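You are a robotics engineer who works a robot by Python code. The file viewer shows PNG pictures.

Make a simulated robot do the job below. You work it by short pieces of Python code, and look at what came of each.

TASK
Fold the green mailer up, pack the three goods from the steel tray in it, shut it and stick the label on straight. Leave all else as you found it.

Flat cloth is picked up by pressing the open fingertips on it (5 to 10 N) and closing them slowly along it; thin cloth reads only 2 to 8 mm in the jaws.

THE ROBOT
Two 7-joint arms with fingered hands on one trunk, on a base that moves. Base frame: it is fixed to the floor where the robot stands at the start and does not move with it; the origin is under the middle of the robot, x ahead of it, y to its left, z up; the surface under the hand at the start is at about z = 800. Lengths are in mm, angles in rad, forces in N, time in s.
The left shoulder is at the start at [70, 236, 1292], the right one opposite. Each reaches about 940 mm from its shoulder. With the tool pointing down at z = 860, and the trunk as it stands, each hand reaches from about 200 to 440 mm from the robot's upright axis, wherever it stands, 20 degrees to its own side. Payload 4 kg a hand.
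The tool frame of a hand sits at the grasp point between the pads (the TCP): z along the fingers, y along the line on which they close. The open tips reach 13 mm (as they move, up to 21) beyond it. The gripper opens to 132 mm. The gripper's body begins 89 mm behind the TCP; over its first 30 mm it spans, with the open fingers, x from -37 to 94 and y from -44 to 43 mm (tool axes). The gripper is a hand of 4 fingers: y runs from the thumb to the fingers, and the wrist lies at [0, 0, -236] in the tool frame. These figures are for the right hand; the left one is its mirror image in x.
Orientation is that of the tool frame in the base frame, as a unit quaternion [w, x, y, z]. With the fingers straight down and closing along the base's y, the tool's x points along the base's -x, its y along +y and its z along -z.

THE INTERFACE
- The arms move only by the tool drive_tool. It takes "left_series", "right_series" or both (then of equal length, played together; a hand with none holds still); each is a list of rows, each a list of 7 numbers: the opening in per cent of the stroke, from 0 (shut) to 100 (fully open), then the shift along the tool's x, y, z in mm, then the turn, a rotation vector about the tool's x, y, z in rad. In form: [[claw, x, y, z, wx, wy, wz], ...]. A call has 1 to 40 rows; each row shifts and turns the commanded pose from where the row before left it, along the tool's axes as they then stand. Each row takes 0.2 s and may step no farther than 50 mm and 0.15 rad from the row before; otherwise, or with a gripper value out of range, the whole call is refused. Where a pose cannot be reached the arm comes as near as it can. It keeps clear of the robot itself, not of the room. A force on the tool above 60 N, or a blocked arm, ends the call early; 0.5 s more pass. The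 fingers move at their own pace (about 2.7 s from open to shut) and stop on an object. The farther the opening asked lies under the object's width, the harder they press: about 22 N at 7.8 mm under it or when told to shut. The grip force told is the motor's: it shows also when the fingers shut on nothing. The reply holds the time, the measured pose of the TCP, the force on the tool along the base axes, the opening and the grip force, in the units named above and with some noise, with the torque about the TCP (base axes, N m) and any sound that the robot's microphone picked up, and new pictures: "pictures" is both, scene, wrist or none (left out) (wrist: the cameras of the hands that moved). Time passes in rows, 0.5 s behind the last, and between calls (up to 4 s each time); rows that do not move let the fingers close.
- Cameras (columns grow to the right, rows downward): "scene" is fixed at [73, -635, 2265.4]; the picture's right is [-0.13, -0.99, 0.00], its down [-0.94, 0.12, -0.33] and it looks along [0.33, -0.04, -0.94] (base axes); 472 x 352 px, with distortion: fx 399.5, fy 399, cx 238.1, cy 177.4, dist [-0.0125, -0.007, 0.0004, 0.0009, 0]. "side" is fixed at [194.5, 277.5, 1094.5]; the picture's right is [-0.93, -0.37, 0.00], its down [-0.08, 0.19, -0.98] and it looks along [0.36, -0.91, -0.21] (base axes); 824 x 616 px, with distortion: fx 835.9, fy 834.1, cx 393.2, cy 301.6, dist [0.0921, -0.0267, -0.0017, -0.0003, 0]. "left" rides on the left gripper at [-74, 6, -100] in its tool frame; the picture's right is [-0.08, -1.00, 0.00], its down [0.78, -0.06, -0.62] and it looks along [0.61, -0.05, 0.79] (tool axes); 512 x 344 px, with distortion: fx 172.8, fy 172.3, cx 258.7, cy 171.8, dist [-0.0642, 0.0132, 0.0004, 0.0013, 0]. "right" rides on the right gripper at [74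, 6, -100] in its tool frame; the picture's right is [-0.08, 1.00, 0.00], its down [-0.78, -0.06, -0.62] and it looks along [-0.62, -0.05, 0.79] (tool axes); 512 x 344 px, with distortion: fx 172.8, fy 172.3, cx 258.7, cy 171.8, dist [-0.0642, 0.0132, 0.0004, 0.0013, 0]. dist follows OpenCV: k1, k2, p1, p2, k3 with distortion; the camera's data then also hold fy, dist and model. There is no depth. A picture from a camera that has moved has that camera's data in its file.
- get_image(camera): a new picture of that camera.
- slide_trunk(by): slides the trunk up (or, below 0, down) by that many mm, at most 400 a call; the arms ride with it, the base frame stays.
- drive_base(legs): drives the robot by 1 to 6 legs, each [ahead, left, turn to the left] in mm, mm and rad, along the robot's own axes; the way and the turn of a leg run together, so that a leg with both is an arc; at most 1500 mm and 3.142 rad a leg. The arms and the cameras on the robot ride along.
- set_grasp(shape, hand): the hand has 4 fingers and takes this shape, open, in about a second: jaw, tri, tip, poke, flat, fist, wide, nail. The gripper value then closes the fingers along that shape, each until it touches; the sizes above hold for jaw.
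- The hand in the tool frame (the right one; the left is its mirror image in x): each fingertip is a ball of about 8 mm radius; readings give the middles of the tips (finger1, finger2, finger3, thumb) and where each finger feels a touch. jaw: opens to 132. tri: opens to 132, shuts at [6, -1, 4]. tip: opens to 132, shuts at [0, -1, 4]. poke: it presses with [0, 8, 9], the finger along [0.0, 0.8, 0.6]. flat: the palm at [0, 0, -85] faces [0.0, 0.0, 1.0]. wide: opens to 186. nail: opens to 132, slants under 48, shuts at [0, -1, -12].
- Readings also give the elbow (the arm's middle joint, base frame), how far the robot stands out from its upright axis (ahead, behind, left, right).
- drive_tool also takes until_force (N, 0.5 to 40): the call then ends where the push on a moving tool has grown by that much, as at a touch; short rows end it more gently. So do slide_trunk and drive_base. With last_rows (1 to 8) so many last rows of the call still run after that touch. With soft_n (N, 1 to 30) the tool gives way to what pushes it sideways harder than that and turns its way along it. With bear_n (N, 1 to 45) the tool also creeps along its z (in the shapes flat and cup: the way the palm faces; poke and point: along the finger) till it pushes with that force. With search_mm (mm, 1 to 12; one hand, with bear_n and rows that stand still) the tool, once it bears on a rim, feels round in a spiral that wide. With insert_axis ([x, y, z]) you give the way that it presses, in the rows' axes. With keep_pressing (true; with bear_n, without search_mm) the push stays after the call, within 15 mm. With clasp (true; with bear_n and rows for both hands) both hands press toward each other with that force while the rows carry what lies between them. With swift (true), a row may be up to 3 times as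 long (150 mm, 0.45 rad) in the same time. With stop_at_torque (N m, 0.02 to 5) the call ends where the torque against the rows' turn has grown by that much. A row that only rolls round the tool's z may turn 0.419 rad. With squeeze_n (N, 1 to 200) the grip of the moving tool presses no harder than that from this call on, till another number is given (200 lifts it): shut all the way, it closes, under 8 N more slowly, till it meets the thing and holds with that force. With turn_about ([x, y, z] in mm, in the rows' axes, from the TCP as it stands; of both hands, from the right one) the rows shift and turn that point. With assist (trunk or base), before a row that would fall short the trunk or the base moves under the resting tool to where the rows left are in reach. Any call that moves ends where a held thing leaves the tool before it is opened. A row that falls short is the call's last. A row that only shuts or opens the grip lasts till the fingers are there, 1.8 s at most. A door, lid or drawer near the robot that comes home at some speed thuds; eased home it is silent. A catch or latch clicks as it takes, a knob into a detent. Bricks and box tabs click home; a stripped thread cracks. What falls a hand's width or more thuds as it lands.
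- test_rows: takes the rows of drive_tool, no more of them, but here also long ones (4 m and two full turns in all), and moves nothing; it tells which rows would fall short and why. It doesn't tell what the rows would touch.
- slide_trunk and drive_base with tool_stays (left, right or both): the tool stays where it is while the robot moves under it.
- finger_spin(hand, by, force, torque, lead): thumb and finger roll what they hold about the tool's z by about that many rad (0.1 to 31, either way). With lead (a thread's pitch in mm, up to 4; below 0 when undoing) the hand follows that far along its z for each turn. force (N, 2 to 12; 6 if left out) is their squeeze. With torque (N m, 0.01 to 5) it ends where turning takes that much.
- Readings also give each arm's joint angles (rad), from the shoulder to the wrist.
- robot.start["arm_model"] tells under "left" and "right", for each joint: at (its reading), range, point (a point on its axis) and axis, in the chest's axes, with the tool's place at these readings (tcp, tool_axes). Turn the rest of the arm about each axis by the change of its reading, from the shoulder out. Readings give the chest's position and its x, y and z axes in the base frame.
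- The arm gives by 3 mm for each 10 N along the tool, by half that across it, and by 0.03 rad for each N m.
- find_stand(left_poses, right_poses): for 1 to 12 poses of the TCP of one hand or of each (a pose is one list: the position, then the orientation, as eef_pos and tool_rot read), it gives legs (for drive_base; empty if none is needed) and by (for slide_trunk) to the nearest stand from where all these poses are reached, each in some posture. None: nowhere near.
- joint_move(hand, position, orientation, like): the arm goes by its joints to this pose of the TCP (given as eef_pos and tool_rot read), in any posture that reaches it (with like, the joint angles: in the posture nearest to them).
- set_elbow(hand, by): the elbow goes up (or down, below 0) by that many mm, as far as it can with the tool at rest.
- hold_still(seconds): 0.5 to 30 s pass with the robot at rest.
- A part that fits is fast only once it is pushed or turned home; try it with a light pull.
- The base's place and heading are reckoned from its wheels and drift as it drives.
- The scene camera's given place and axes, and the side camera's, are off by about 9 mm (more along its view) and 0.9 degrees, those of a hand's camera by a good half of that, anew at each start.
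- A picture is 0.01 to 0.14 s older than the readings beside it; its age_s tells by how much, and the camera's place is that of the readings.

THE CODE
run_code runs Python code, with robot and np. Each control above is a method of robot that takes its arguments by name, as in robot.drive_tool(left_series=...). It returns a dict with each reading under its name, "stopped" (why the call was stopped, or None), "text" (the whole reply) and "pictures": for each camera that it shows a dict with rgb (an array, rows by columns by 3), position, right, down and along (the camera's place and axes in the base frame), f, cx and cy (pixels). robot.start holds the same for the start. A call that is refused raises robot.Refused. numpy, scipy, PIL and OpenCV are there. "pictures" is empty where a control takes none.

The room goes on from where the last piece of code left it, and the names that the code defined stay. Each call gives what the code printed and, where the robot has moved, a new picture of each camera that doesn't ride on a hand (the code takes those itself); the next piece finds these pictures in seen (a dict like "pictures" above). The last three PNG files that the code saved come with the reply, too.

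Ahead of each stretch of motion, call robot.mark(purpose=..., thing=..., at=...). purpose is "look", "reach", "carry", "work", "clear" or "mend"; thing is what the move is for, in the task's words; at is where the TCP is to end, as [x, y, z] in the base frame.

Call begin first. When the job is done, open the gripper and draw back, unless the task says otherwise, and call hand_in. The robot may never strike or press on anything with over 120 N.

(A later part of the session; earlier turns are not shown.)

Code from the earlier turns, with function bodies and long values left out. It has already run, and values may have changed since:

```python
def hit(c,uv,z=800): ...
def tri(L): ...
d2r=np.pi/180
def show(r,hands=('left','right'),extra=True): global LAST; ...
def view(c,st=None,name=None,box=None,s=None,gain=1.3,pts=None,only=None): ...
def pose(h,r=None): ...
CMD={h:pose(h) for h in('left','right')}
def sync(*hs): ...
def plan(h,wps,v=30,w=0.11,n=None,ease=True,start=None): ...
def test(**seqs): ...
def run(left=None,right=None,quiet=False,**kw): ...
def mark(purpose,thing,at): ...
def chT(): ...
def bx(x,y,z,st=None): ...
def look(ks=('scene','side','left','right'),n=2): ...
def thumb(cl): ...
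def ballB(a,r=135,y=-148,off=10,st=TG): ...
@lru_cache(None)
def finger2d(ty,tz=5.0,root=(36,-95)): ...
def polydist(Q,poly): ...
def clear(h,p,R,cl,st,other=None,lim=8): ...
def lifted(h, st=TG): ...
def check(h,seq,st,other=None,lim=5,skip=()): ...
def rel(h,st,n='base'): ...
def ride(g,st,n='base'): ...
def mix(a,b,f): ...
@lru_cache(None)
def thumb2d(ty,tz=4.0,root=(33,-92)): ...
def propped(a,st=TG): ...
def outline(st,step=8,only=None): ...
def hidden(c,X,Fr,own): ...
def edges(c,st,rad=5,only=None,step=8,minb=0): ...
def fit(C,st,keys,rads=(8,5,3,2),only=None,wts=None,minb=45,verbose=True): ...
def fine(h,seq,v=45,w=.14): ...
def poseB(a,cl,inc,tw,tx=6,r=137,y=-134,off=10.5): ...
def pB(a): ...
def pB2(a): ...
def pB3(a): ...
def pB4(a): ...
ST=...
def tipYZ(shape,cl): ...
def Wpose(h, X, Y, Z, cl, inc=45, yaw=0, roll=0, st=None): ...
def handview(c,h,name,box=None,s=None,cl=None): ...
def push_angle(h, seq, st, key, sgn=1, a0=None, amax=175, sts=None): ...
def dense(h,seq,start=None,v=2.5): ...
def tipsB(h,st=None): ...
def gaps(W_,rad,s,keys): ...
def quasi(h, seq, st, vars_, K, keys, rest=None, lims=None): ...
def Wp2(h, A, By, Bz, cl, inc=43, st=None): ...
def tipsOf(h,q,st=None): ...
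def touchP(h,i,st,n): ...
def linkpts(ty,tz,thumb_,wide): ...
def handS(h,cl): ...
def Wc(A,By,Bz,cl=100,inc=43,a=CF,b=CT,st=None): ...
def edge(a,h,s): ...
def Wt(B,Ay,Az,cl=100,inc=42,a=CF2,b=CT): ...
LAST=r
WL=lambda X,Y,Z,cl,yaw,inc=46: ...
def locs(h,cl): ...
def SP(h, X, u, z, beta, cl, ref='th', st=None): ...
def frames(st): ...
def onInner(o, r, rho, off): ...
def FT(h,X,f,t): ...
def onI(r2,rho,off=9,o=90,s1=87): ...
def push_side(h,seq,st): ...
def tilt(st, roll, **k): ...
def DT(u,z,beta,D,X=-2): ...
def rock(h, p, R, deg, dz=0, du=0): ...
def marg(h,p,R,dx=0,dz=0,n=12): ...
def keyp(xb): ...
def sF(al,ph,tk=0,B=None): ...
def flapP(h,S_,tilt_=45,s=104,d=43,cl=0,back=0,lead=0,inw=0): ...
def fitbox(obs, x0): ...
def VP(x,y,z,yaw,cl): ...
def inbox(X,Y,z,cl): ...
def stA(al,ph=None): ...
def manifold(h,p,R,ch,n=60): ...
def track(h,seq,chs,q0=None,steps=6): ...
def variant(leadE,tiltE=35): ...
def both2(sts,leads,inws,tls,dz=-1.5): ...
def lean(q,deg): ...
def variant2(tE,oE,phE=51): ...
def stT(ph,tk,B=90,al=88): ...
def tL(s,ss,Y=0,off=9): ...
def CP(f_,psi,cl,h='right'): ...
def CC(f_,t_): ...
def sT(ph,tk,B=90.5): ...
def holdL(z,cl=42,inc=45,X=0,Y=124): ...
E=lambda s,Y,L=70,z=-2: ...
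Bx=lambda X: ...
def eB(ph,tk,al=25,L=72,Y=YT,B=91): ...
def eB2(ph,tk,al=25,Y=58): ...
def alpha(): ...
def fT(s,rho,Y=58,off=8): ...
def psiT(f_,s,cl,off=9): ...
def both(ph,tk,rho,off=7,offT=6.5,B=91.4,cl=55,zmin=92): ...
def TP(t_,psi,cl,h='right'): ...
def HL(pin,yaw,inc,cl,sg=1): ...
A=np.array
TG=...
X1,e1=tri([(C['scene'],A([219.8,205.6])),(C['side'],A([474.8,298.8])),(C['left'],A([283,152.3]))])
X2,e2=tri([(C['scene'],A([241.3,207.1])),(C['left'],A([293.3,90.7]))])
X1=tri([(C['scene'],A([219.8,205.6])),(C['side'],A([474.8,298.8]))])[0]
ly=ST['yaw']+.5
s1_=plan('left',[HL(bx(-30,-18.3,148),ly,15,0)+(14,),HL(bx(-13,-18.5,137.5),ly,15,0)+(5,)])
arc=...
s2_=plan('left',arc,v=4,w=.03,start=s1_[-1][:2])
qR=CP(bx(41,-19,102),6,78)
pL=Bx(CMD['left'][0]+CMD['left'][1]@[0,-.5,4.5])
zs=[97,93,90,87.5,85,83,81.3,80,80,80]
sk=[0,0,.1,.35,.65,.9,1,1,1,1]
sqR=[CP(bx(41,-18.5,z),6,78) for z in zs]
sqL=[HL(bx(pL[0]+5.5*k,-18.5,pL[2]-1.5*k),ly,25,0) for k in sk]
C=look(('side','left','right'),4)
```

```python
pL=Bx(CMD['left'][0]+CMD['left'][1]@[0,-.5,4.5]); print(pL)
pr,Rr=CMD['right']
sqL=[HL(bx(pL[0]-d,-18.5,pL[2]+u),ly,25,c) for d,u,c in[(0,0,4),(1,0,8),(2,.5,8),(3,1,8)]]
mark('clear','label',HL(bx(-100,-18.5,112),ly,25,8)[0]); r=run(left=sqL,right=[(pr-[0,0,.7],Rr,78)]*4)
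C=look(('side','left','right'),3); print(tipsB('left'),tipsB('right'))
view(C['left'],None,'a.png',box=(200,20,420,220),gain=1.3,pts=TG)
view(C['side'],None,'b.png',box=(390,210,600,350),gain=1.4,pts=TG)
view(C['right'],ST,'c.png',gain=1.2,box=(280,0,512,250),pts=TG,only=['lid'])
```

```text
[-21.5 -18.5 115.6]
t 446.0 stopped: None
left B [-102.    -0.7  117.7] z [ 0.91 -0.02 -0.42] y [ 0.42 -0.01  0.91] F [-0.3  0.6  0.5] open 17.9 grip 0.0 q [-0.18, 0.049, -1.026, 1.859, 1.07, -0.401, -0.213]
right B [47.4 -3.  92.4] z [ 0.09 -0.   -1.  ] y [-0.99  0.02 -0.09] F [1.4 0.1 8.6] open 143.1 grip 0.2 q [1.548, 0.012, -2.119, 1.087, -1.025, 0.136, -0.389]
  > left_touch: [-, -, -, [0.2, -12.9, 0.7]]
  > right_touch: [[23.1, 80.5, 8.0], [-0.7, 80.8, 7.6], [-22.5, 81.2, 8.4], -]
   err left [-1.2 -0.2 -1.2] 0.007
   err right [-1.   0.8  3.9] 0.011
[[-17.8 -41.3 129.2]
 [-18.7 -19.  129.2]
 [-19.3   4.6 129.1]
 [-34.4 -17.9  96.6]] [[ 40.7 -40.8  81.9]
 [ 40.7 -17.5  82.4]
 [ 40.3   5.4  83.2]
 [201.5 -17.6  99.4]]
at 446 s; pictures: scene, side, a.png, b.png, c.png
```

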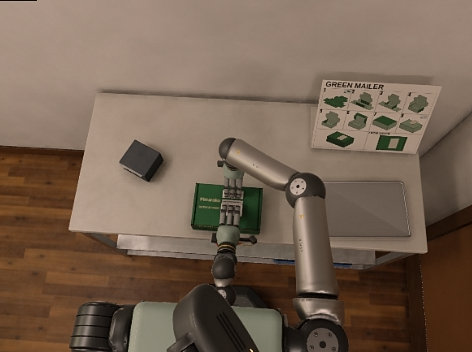

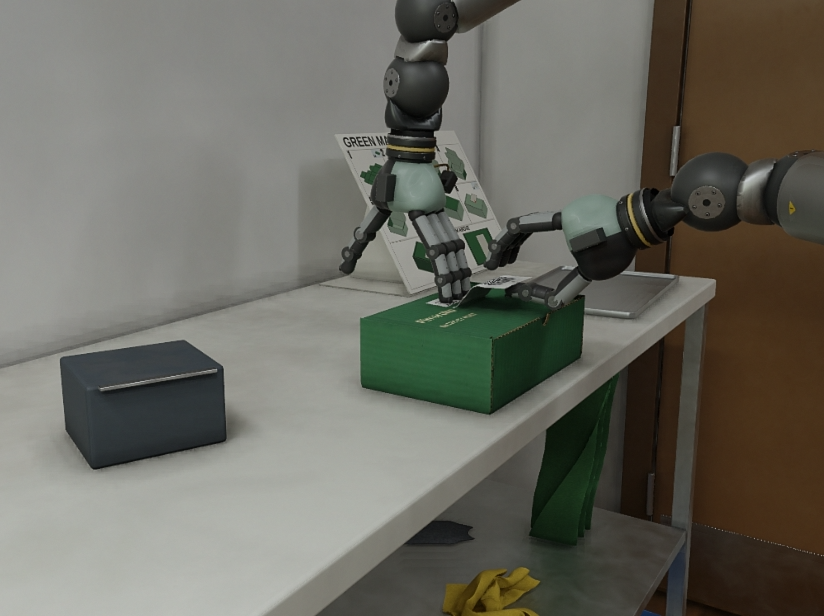

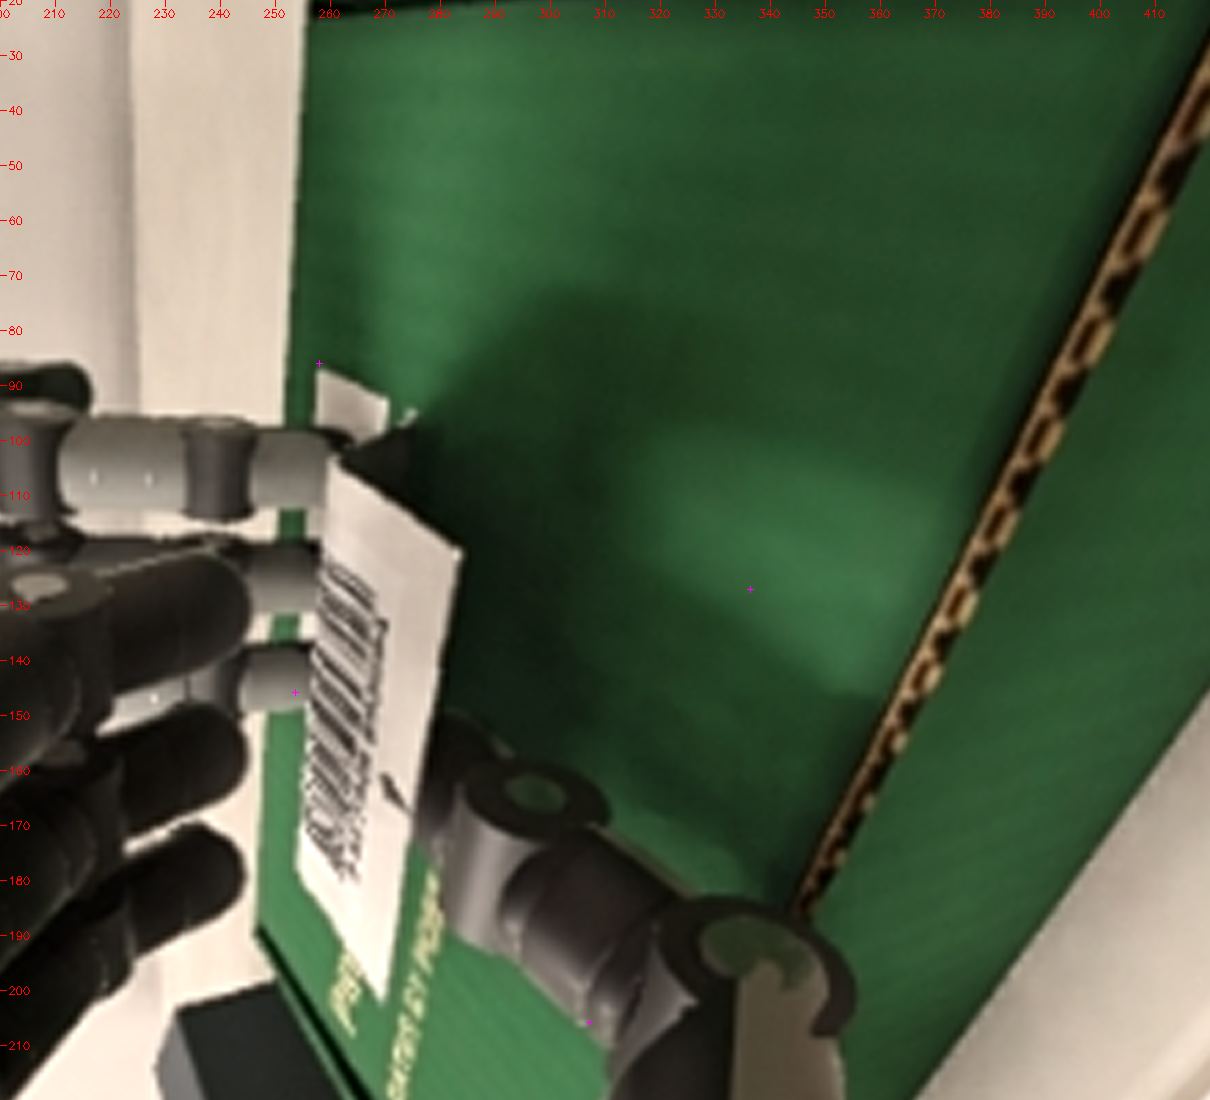

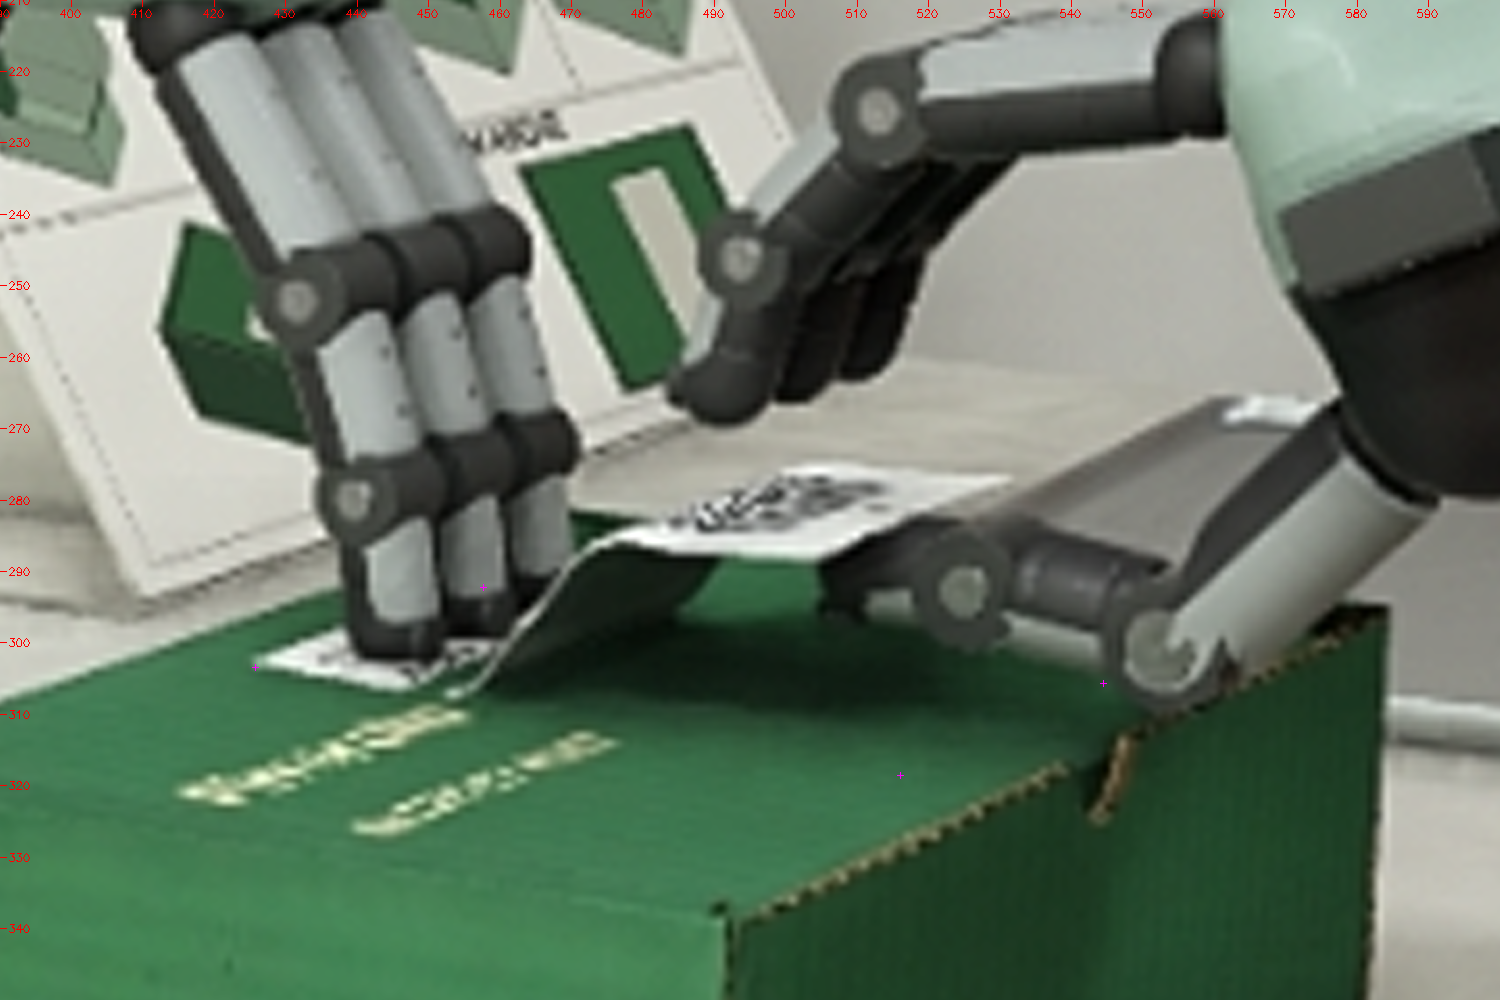

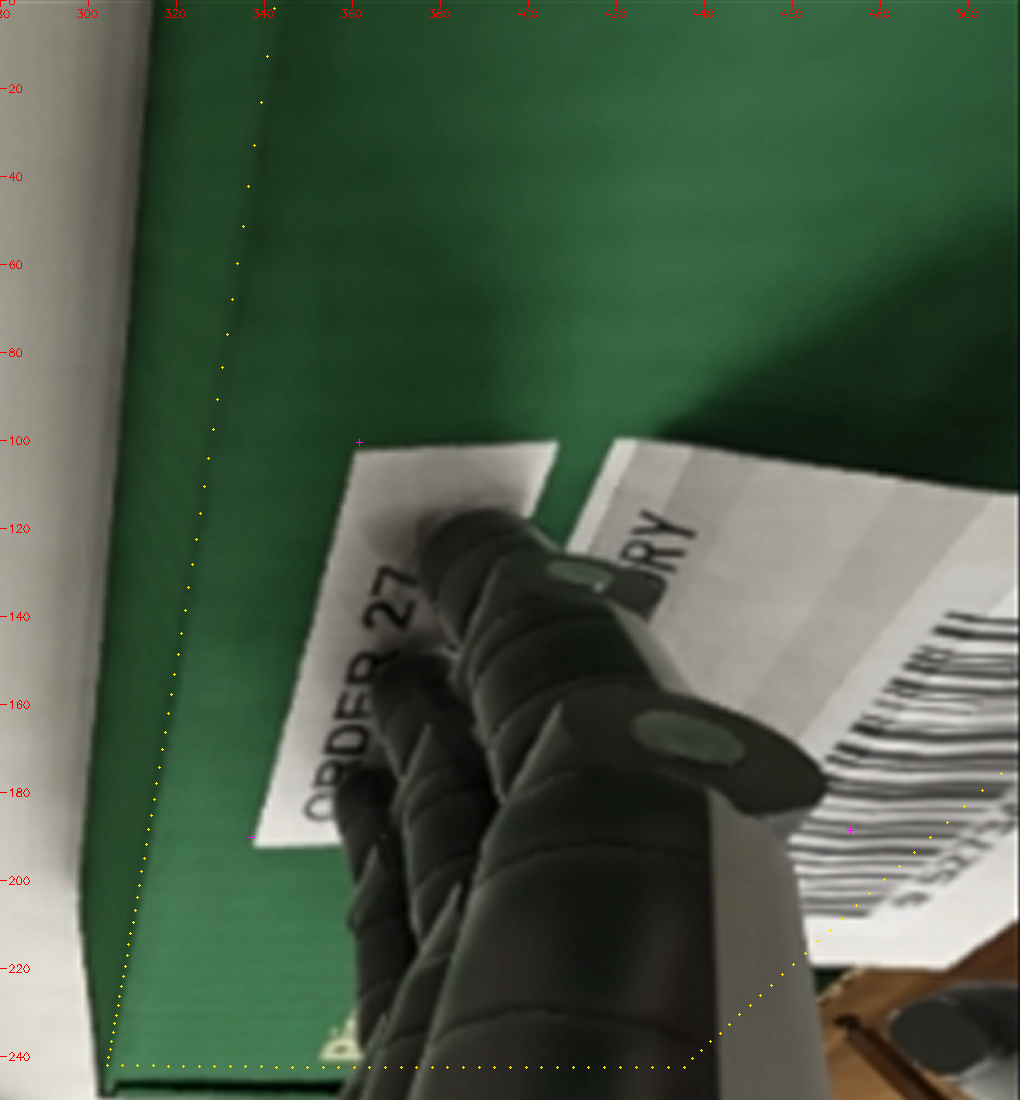

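```python
pL=Bx(CMD['left'][0]+CMD['left'][1]@[0,-.5,4.5])
sq=[HL(bx(pL[0]-d,-18.5,pL[2]+min(2,d/6)),ly,25,8) for d in(3,6,9,12,15,18,21,24)]
check('left',sq,ST,lim=12)
r=run(left=sq,until_force=3); show(r,('right',),False)
C=look(('side','left','right'),3); print(tipsB('left'),tipsB('right'))
view(C['left'],None,'a.png',box=(200,20,420,220),gain=1.3,pts=TG)
view(C['side'],None,'b.png',box=(390,210,600,350),gain=1.4,pts=TG)
view(C['right'],ST,'c.png',gain=1.2,box=(280,0,512,250),pts=TG,only=['lid'])
```

```text
left clearances {'thm-F': (8.1, 0), 'thm-lid': (11.9, 0), 'thm-tuck': (11.9, 0)}
t 447.3 stopped: stopped in row 4 (left hand): the force on the tool changed by as much as was asked; the commanded pose now lies on the row's line, as far along as the tool got
left B [-107.2   -0.8  118.4] z [ 0.91 -0.02 -0.42] y [ 0.42 -0.01  0.91] F [1.5 0.8 0.3] open 14.7 grip 0.1 q [-0.192, 0.051, -1.035, 1.871, 1.079, -0.393, -0.222]
  > left_touch: [-, -, -, [-0.3, -9.0, 5.1]]
  > right_touch: [[23.4, 79.7, 8.8], [0.3, 80.6, 9.3], [-22.4, 80.0, 8.9], -]
  > stopped in row 4 (left hand): the force on the tool changed by as much as was asked; the commanded pose now lies on the row's line, as far along as the tool got
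   err left [17.6 -0.8 -2.5] 0.007
t 447.3 stopped: stopped in row 4 (left hand): the force on the tool changed by as much as was asked; the commanded pose now lies on the row's line, as far along as the tool got
right B [47.3 -3.2 92.7] z [ 0.09  0.   -1.  ] y [-1.    0.03 -0.09] F [ 0.2 -0.9  0.5] open 144.3 grip 0.1 q [1.548, 0.01, -2.119, 1.082, -1.03, 0.145, -0.394]
[[-23.  -41.4 129.9]
 [-23.9 -19.1 129.9]
 [-24.5   4.5 129.8]
 [-37.1 -18.6 101.8]] [[ 40.5 -40.9  82.7]
 [ 39.4 -18.1  83.9]
 [ 40.1   5.3  84.1]
 [201.3 -17.8  99.1]]
at 447 s; pictures: scene, side, a.png, b.png, c.png
```

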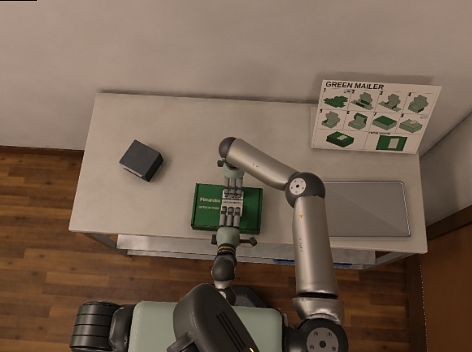

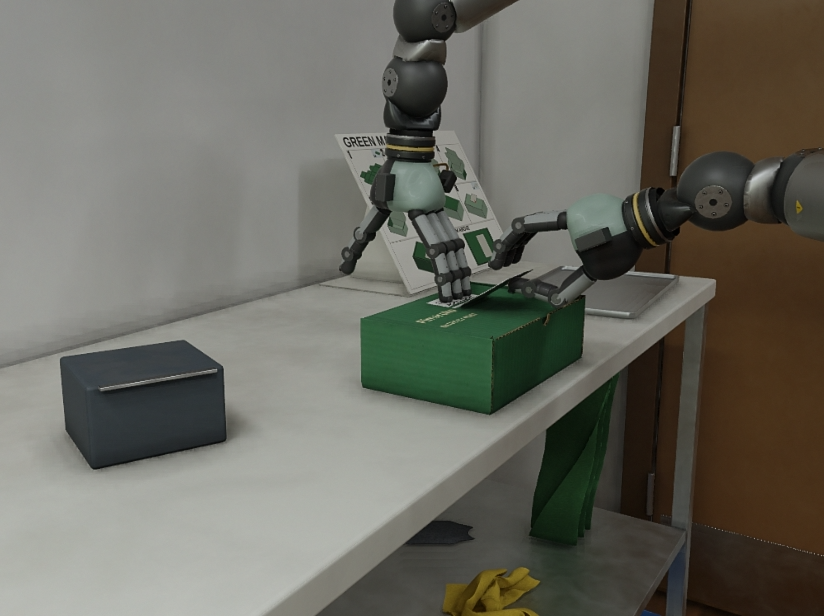

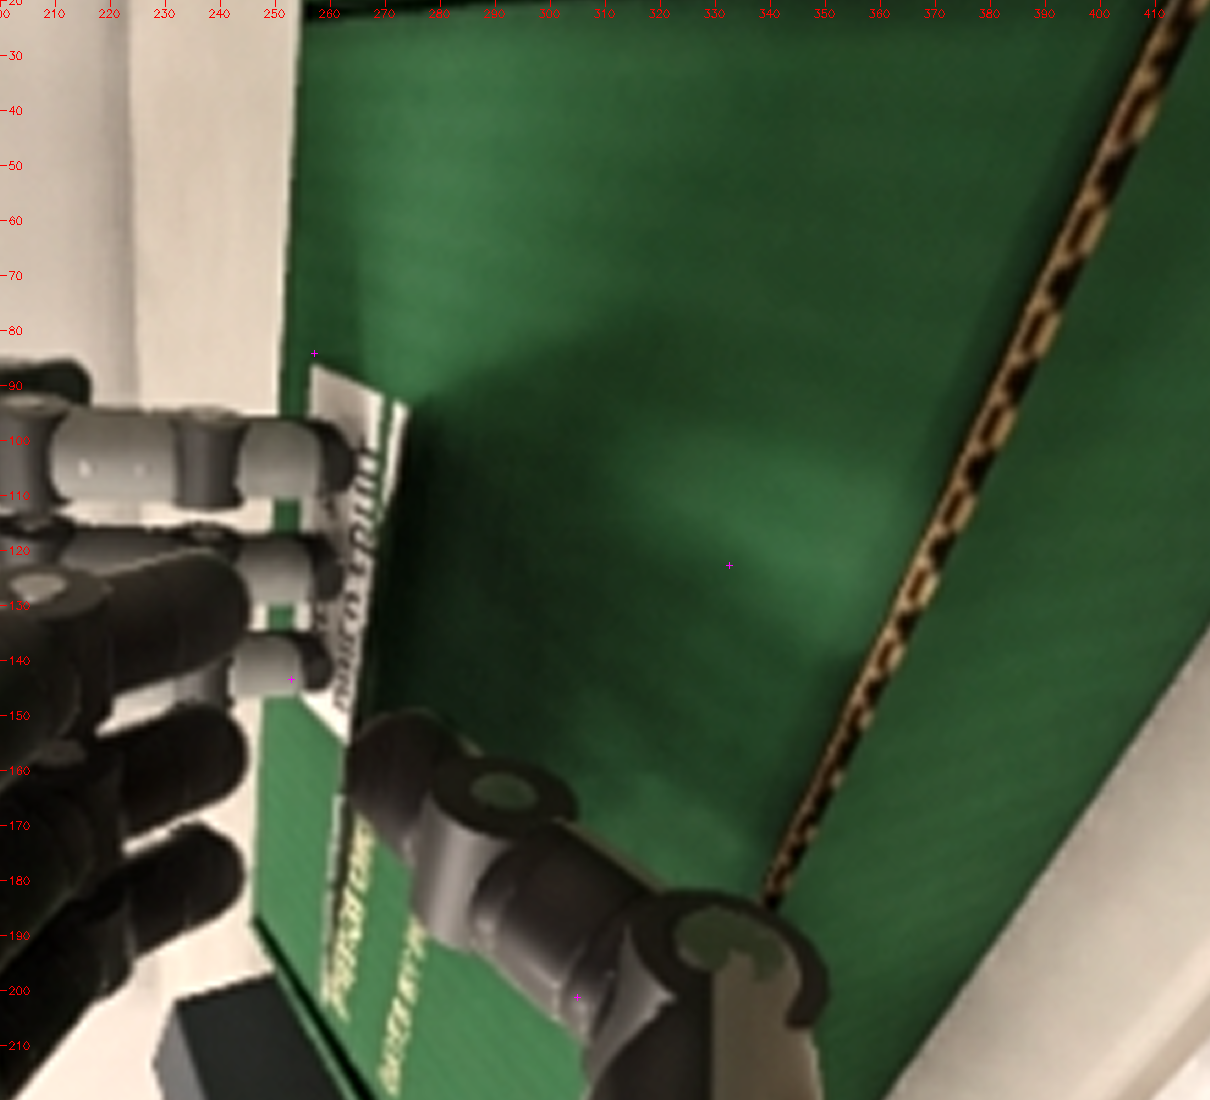

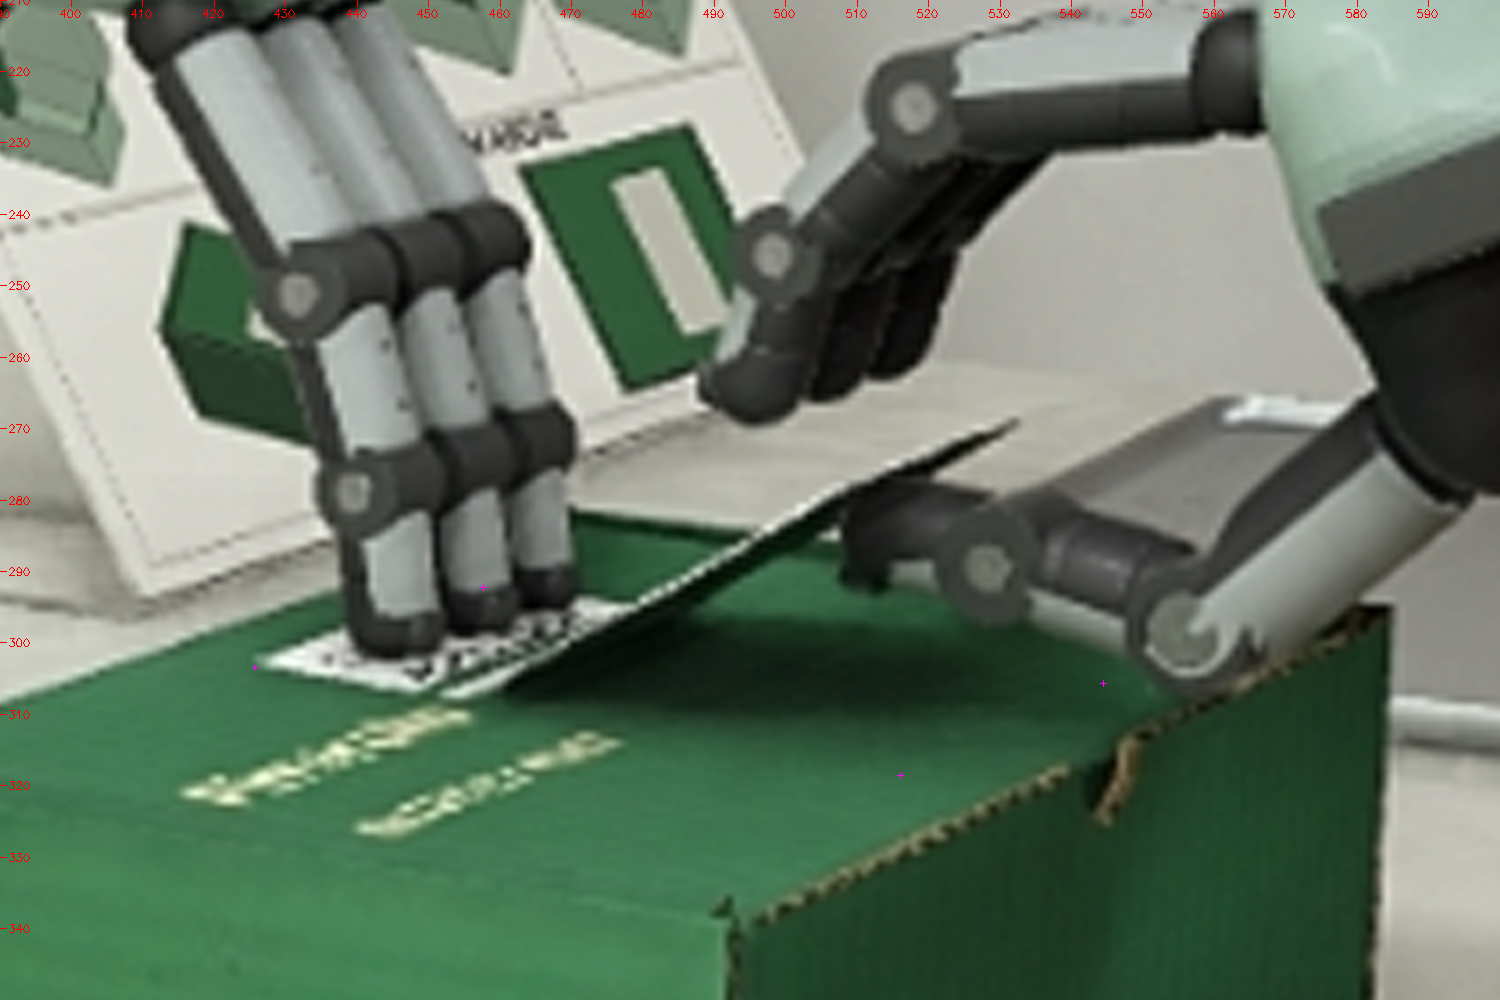

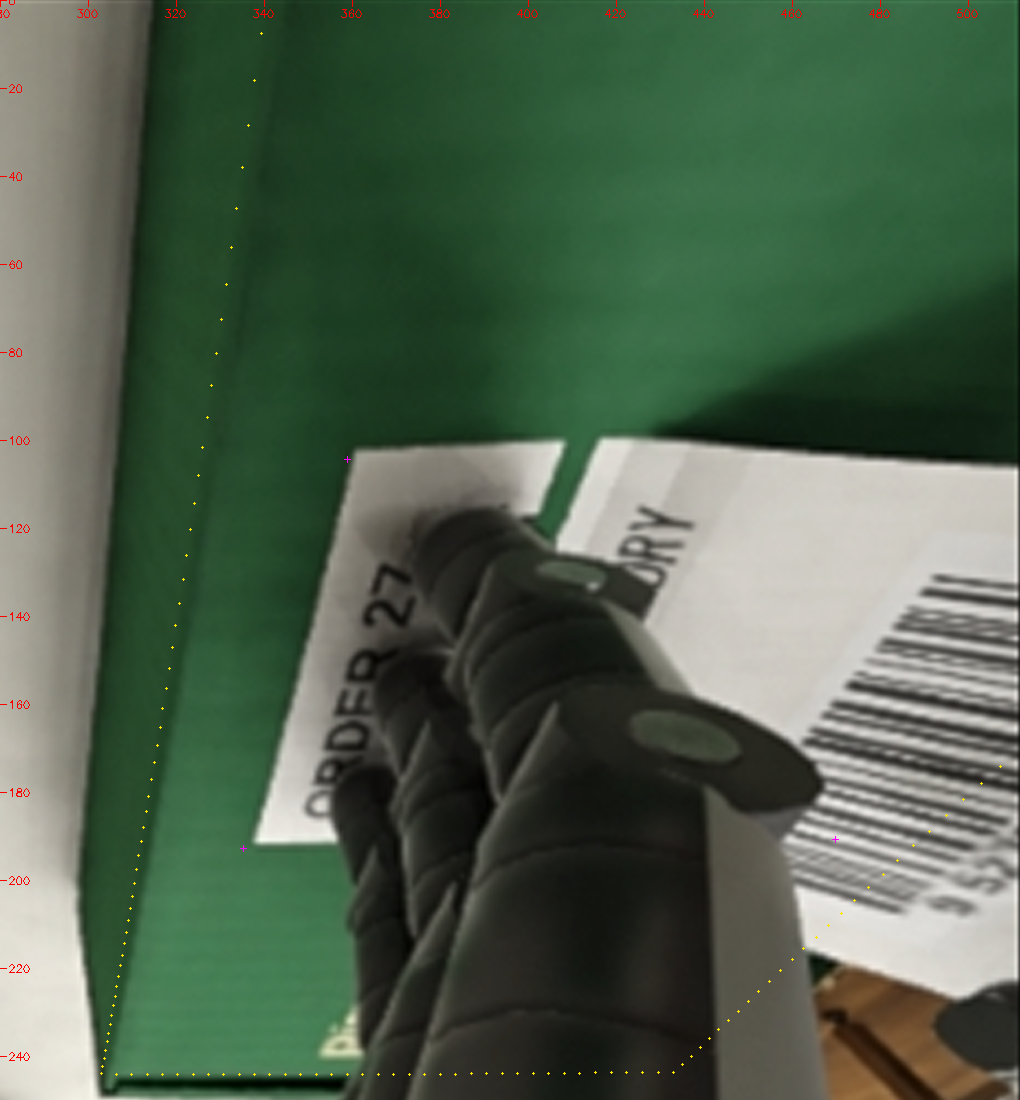

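```python
sync('right','left')
q=[CP(bx(40,-18.5,z),6,78) for z in(81,79,77.5,76.8)]
mark('work','label',q[-1][0]); r=run(right=q+[q[-1]]*2)
print(tipsB('right'),alpha())
if r['right_wrist_force'][2]>9:
    pL=Bx(CMD['left'][0]+CMD['left'][1]@[0,-.5,4.5]); print(pL)
    sq=[HL(bx(pL[0]-d,-18.5,pL[2]),ly,25,8) for d in(2,4,6,8,10,12,14,16)]
    mark('clear','label',HL(bx(-100,-18.5,112),ly,25,8)[0]); r=run(left=sq,until_force=8); show(r,('right',),False)
    C=look(('side','left','right'),3); print(tipsB('left'),tipsB('right'))
    view(C['side'],None,'b.png',box=(390,210,600,350),gain=1.4,pts=TG)
    view(C['right'],ST,'c.png',gain=1.2,box=(280,0,512,250),pts=TG,only=['lid'])
```

```text
t 449.0 stopped: None
right B [47.  -3.2 90.3] z [ 0.09  0.   -1.  ] y [-1.    0.03 -0.09] F [ 2.3  1.2 13.1] open 145.0 grip 0.1 q [1.543, 0.007, -2.121, 1.072, -1.028, 0.147, -0.398]
  > left_touch: [-, -, -, [0.1, -9.0, 5.3]]
  > right_touch: [[22.9, 84.2, 7.0], [-0.2, 84.4, 7.0], [-23.3, 81.0, 6.5], -]
   err right [-0.4  0.6  4.3] 0.019
[[ 38.4 -40.3  82.7]
 [ 39.5 -18.5  82.4]
 [ 39.1   5.5  82.2]
 [201.  -17.9  96.7]] [(0, [-2.2, -0.2, -6.7], 108), (1, [-3.5, 1.1, -6.3], 119), (2, [0.4, 0.2, -5.3], 86)]
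[-30.9 -18.9 116.1]
t 451.2 stopped: stopped in row 8 (left hand): the force on the tool changed by as much as was asked; the commanded pose now lies on the row's line, as far along as the tool got
left B [-118.7   -0.1  119.6] z [ 0.91 -0.01 -0.42] y [ 0.42 -0.01  0.91] F [ 2.2 -0.7 -1.5] open 15.4 grip 0.1 q [-0.216, 0.047, -1.047, 1.883, 1.103, -0.37, -0.246]
  > left_touch: [-, -, -, [0.0, -6.3, 3.5]]
  > right_touch: [[22.8, 79.0, 8.7], [0.1, 79.5, 9.4], [-22.7, 77.9, 10.4], -]
  > stopped in row 8 (left hand): the force on the tool changed by as much as was asked; the commanded pose now lies on the row's line, as far along as the tool got
   err left [ 4.6 -0.1  1.2] 0.005
t 451.2 stopped: stopped in row 8 (left hand): the force on the tool changed by as much as was asked; the commanded pose now lies on the row's line, as far along as the tool got
right B [44.1 -4.  90.2] z [ 0.07  0.   -1.  ] y [-1.    0.02 -0.07] F [-0.3  0.4  3.7] open 142.2 grip 0.1 q [1.545, 0.007, -2.117, 1.068, -1.037, 0.166, -0.403]
[[-34.3 -41.  131. ]
 [-35.4 -18.7 131.2]
 [-36.1   4.9 131.2]
 [-50.3 -18.1 105.7]] [[ 38.6 -41.9  83.5]
 [ 39.2 -18.2  81.3]
 [ 39.3   4.5  82.4]
 [198.3 -18.6  95.2]]
at 451 s; pictures: scene, side, b.png, c.png
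```

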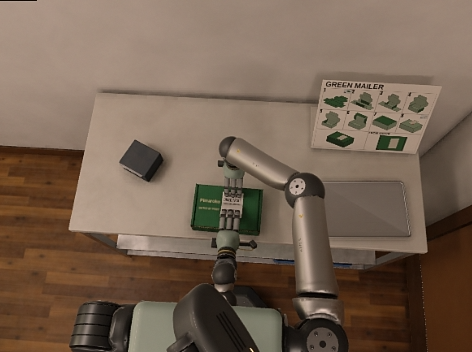

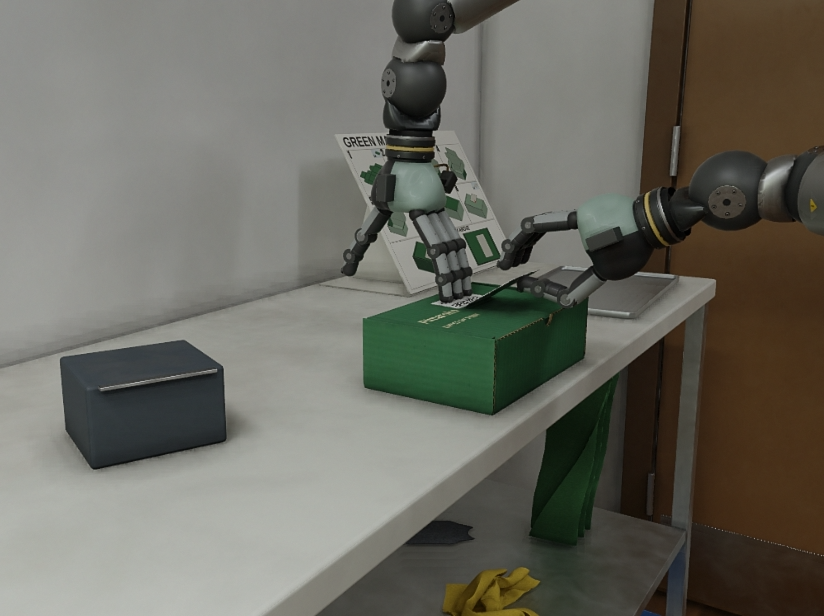

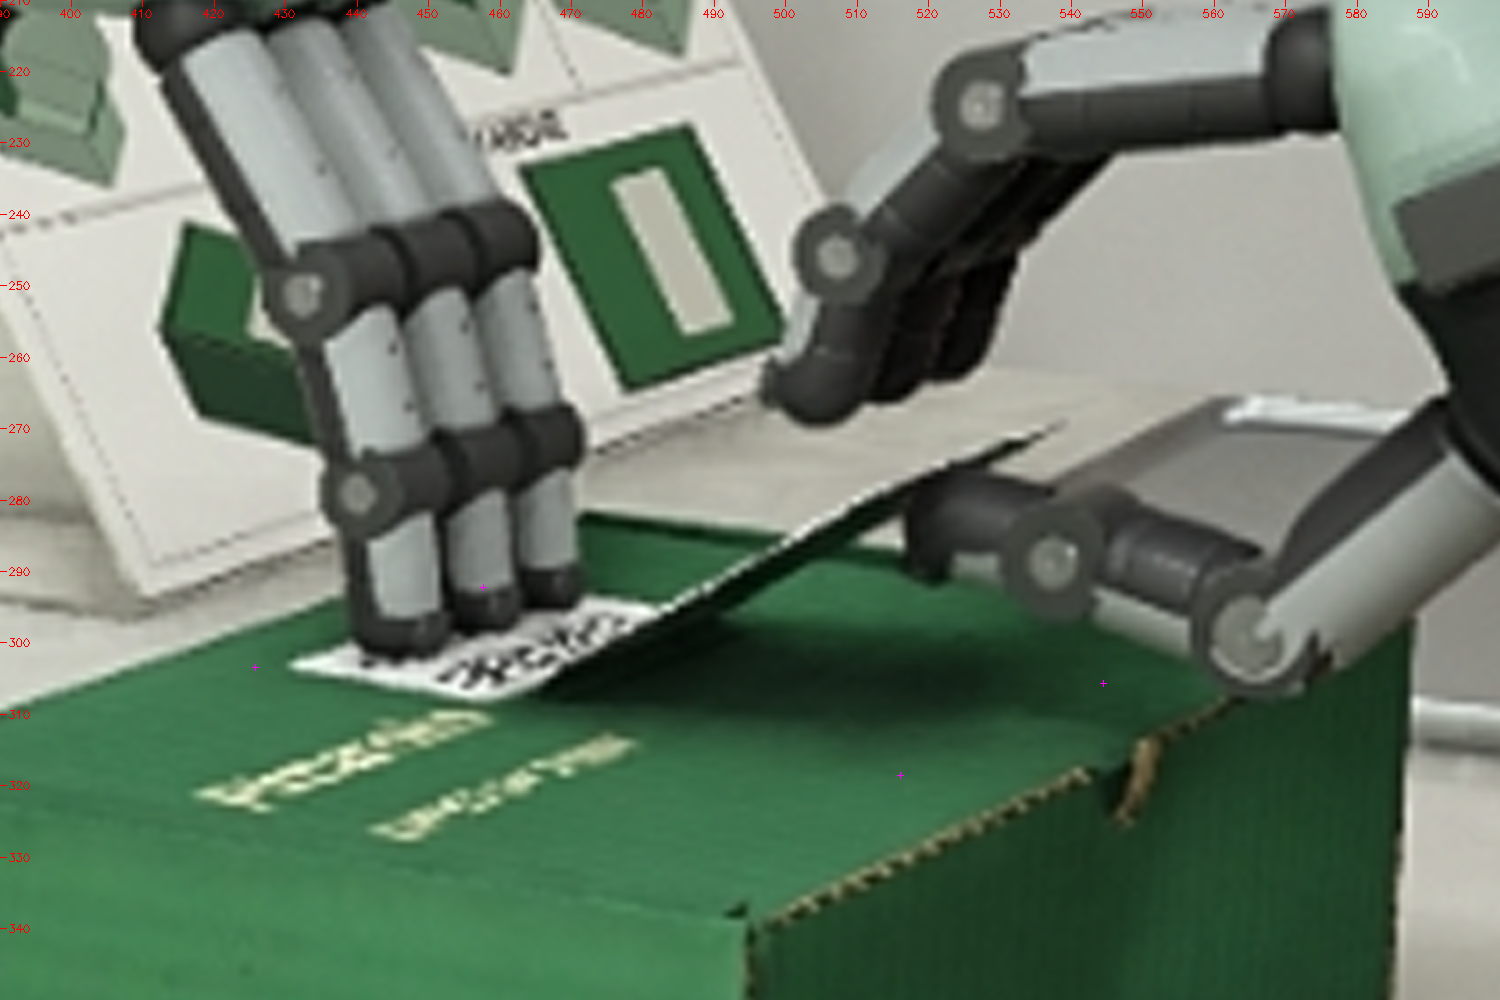

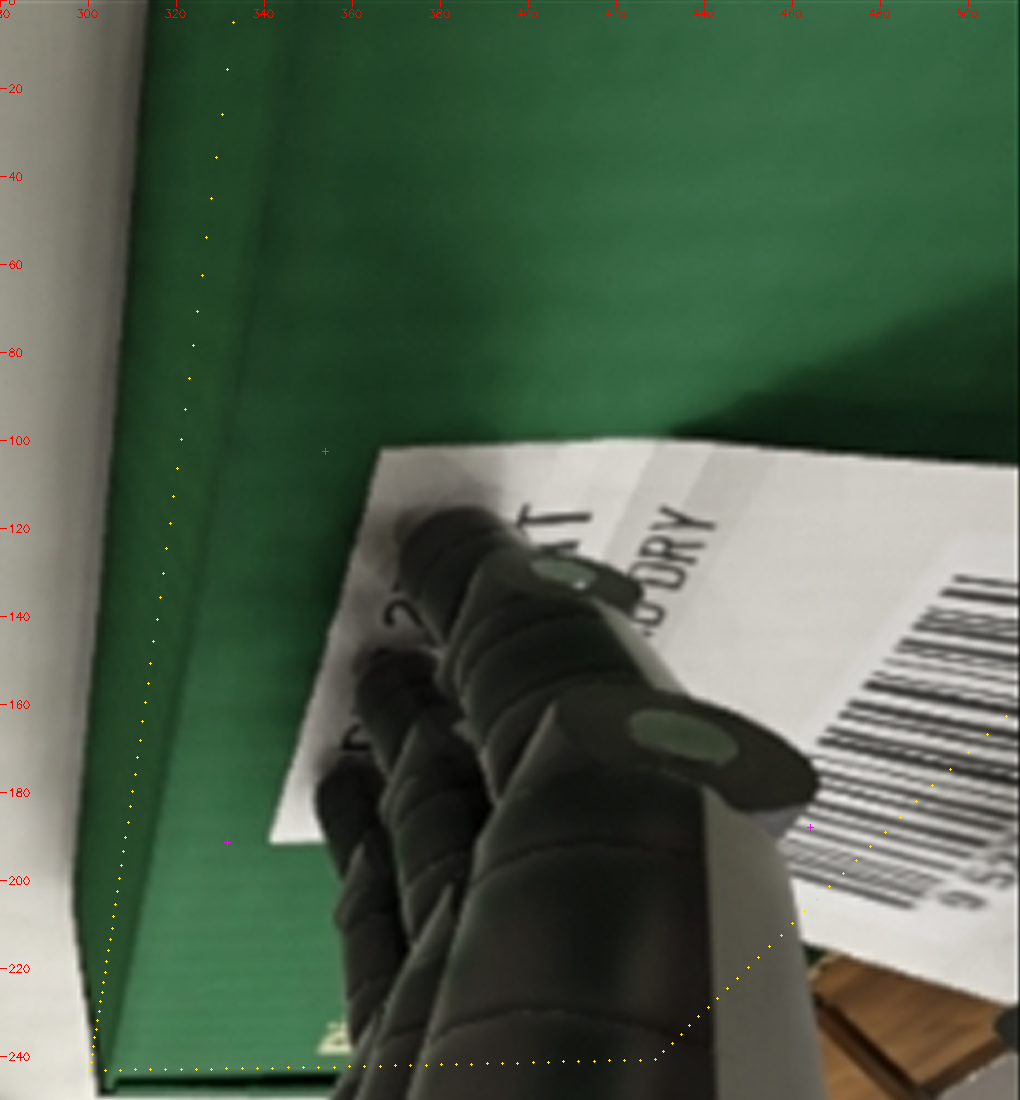

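```python
C=look(('scene','side','left','right'),4)
s3=fit(C,dict(ST,x=ST['x']-4),['x','y','yaw'],rads=(3,2,1.5),only=['base','F','B','oL','oR'])
ST.update(x=s3['x'],y=s3['y'],yaw=s3['yaw'])
print('far corners',Bx(hit(C['right'],[(366.3,102.0),(341.3,191.3)],76.3)),Bx(hit(C['side'],[(430.5,303.3)],76.3)))
pl,Rl=pose('left'); b_loc=np.array(LAST['left_touch'][3]); print('bond',Bx(pl+Rl@b_loc),LAST['left_fingertips'],tipsB('right'),Bx(CMD['left'][0]),Bx(pl))
b_loc=np.array([0,-7.5,4.]); b0=Bx(CMD['left'][0]+CMD['left'][1]@b_loc); print(b0)
def HB(b,inc,cl=8):
    R=HL([0,0,0],ST['yaw']+.3,inc,cl)[1]; return (bx(*b)-R@b_loc,R,cl)
Hh=np.array([24.,76.]); v=b0[[0,2]]-Hh; L0=np.linalg.norm(v); a0=np.degrees(np.arctan2(v[1],-v[0])); print(L0,a0)
def peel(k,pull=0,inc1=62,a1=19):
    a=a0+(a1-a0)*k; Lc=L0+pull
    return HB((Hh[0]-Lc*np.cos(a*d2r),b0[1],Hh[1]+Lc*np.sin(a*d2r)),25+(inc1-25)*k)
sq=[peel(k,3*k) for k in np.linspace(0,1,11)[1:]]
check('left',sq,ST,other=(*CMD['right'],78),lim=40,skip=('-eB','-eF','-iL','-dL','-sL','-iR','-dR','-sR','-tuck'))
o=track('left',sq,[chT()]*len(sq)); print(o[:,9].min().round(2),o[-1].round(2))
o2=track('right',[(*CMD['right'],78)],[chT()]); print(o2[-1,10:].round(0))
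test(left=sq)
```

```text
{'x': -76.1, 'y': 17.7, 'yaw': -1.7} {'scene': 135, 'side': 193, 'left': 94, 'right': 95} med 0.3
far corners [[ 54.8 -55.2  76.3]
 [ 53.4  21.6  76.3]] [[58.1 16.9 76.3]]
bond [-41.5 -19.  112.4] [[-22.6, 15.3, 5.7], [-0.3, 15.0, 4.9], [23.3, 14.7, 4.5], [0.4, -14.4, 2.1]] [[ 43.  -41.9  83.5]
 [ 43.4 -18.1  81.3]
 [ 43.3   4.6  82.4]
 [202.4 -17.5  95.2]] [-42.  -19.  119.6] [-42.  -19.  119.6]
[-41.5 -19.  111.1]
74.31191021633073 28.1858719289642
left clearances {'thm-F': (11.5, 0), 'thtip-lid': (13.3, 9), 'thm-lid': (14.9, 0), 'thd-lid': (15.3, 0), 'thd-F': (16.1, 1), 'thtip-F': (21.4, 9), 'thp-F': (26.2, 0), 'f1tip-lid': (27.8, 9), 'f2tip-lid': (27.8, 9), 'f3tip-lid': (27.8, 9), 'thp-lid': (31.9, 0), 'f1d-lid': (31.9, 9), 'f2d-lid': (31.9, 9), 'f3d-lid': (31.9, 9)}
0.02 [  -0.14   -0.38   -0.7     1.88    1.45   -0.92   -1.03   10.86    0.05    0.02 -521.61  101.18  240.41 -294.06  -41.25  326.55]
[-151. -200.  517.   10.   -1.  398.]
10 rows: left hand would fall short: row 6, 7, 8, 9, 10 (row 6: the arm would meet the robot's body; short by 1.0 mm and 0.052 rad; another posture of the arm reaches the last pose; with assist the robot looks for a place from which the rows are in reach)
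at 451 s; pictures: scene, side
```

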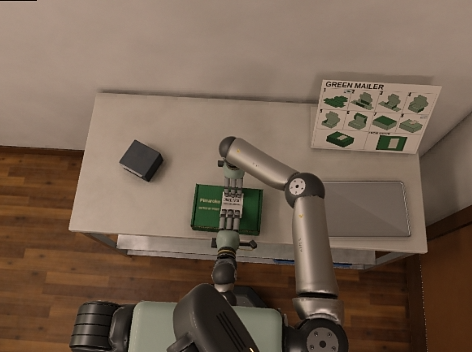

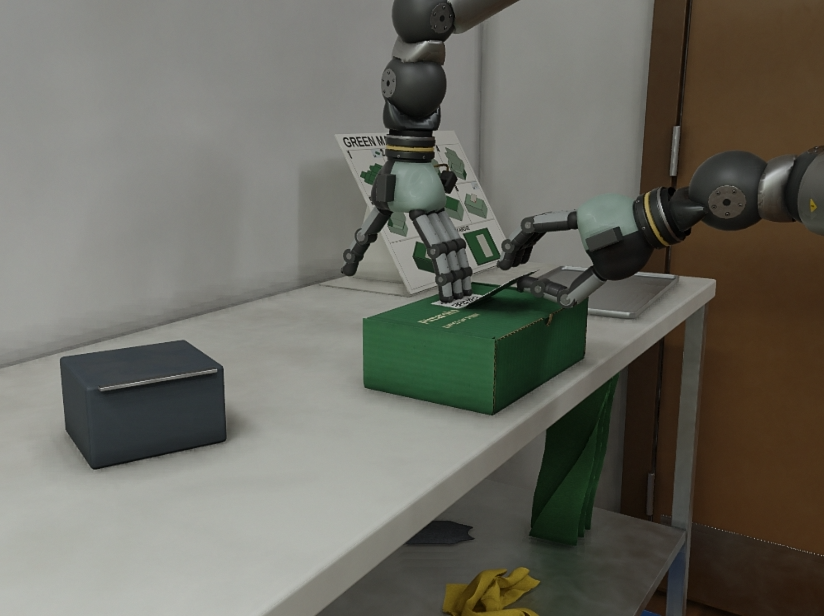

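```python
def thb(cl):
    fy,fz=tipYZ('wide',cl); J=linkpts(round(fy+1),round(fz-1),True,True); d=J[3]-J[2]; return np.degrees(np.arctan2(-d[0],d[1]))
print([(c,round(thb(c))) for c in(8,20,30,40,50,60,70,80)])
def bloc(cl):
    be=(10+thb(8)-np.interp(cl,[8,20,30,40,50,60,70,80],[thb(c) for c in(8,20,30,40,50,60,70,80)]))*d2r
    return locs('left',cl)[1]+8.3*np.array([0,np.cos(be),np.sin(be)])
b0=Bx(CMD['left'][0]+CMD['left'][1]@bloc(8)); print(bloc(8),bloc(60),b0)
v=b0[[0,2]]-Hh; L0=np.linalg.norm(v); a0=np.degrees(np.arctan2(v[1],-v[0])); print(L0,a0)
def peel(k,pull=0,inc1=36,a1=19,c1=60):
    a=a0+(a1-a0)*k; Lc=L0+pull; cl=8+(c1-8)*k; R=HL([0,0,0],ST['yaw']+.3,25+(inc1-25)*k,cl)[1]
    return (bx(Hh[0]-Lc*np.cos(a*d2r),b0[1],Hh[1]+Lc*np.sin(a*d2r))-R@bloc(cl),R,cl)
for inc1,c1 in[(36,60),(40,60),(32,70)]:
    sq=[peel(k,3*k,inc1,19,c1) for k in np.linspace(0,1,15)[1:]]; sq+=[peel(1,p_,inc1,19,c1) for p_ in(10,25)]
    check('left',sq,ST,other=(*CMD['right'],78),lim=40,skip=('-eB','-eF','-iL','-dL','-sL','-iR','-dR','-sR','-tuck','f1','f3'))
    o=track('left',sq,[chT()]*len(sq)); print(o[:,9].min().round(2),o[-1].round(2)); test(left=sq)
```

```text
[(8, 35), (20, 30), (30, 24), (40, 18), (50, 9), (60, 0), (70, -9), (80, -19)]
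[ 0.   -8.79  5.44] [  0.   -59.45   9.44] [-40.8 -19.  109.4]
72.90130314335951 27.26803159981358
left clearances {'thm-F': (10.7, 0), 'thm-lid': (14.1, 0), 'thd-lid': (14.9, 0), 'thtip-lid': (15.8, 11), 'thd-F': (16.1, 0), 'thtip-F': (20.7, 15), 'thp-F': (24.9, 0), 'thp-lid': (30.7, 0), 'f2tip-HAND': (37.6, 13), 'f2d-HAND': (39.9, 13)}
0.24 [  -0.27   -0.16   -0.92    2.05    1.18   -0.59   -0.65    0.      0.      0.24 -572.94  168.83  223.59 -382.87  -20.4   310.49]
16 rows: every row is in reach
left clearances {'thm-F': (10.9, 0), 'thm-lid': (14.3, 0), 'thd-lid': (15.0, 0), 'thd-F': (16.2, 0), 'thtip-lid': (16.3, 11), 'thtip-F': (21.3, 15), 'thp-F': (25.2, 0), 'thp-lid': (30.9, 0), 'f2tip-HAND': (31.1, 13), 'f2d-HAND': (32.7, 13)}
0.19 [  -0.24   -0.21   -0.9     2.04    1.24   -0.67   -0.75    0.      0.      0.19 -561.55  151.26  226.11 -366.23  -27.02  323.83]
16 rows: every row is in reach
left clearances {'thm-F': (11.1, 0), 'thm-lid': (14.5, 0), 'thd-lid': (15.4, 0), 'thd-F': (16.2, 1), 'thtip-lid': (16.5, 12), 'thtip-F': (21.6, 15), 'thp-F': (25.0, 0), 'thp-lid': (30.7, 0), 'f2tip-HAND': (37.9, 13)}
0.27 [  -0.28   -0.13   -0.94    2.06    1.14   -0.53   -0.61    0.06    0.      0.27 -577.9   179.2   222.32 -392.26  -15.97  305.58]
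16 rows: every row is in reach
at 451 s; pictures: scene, side
```

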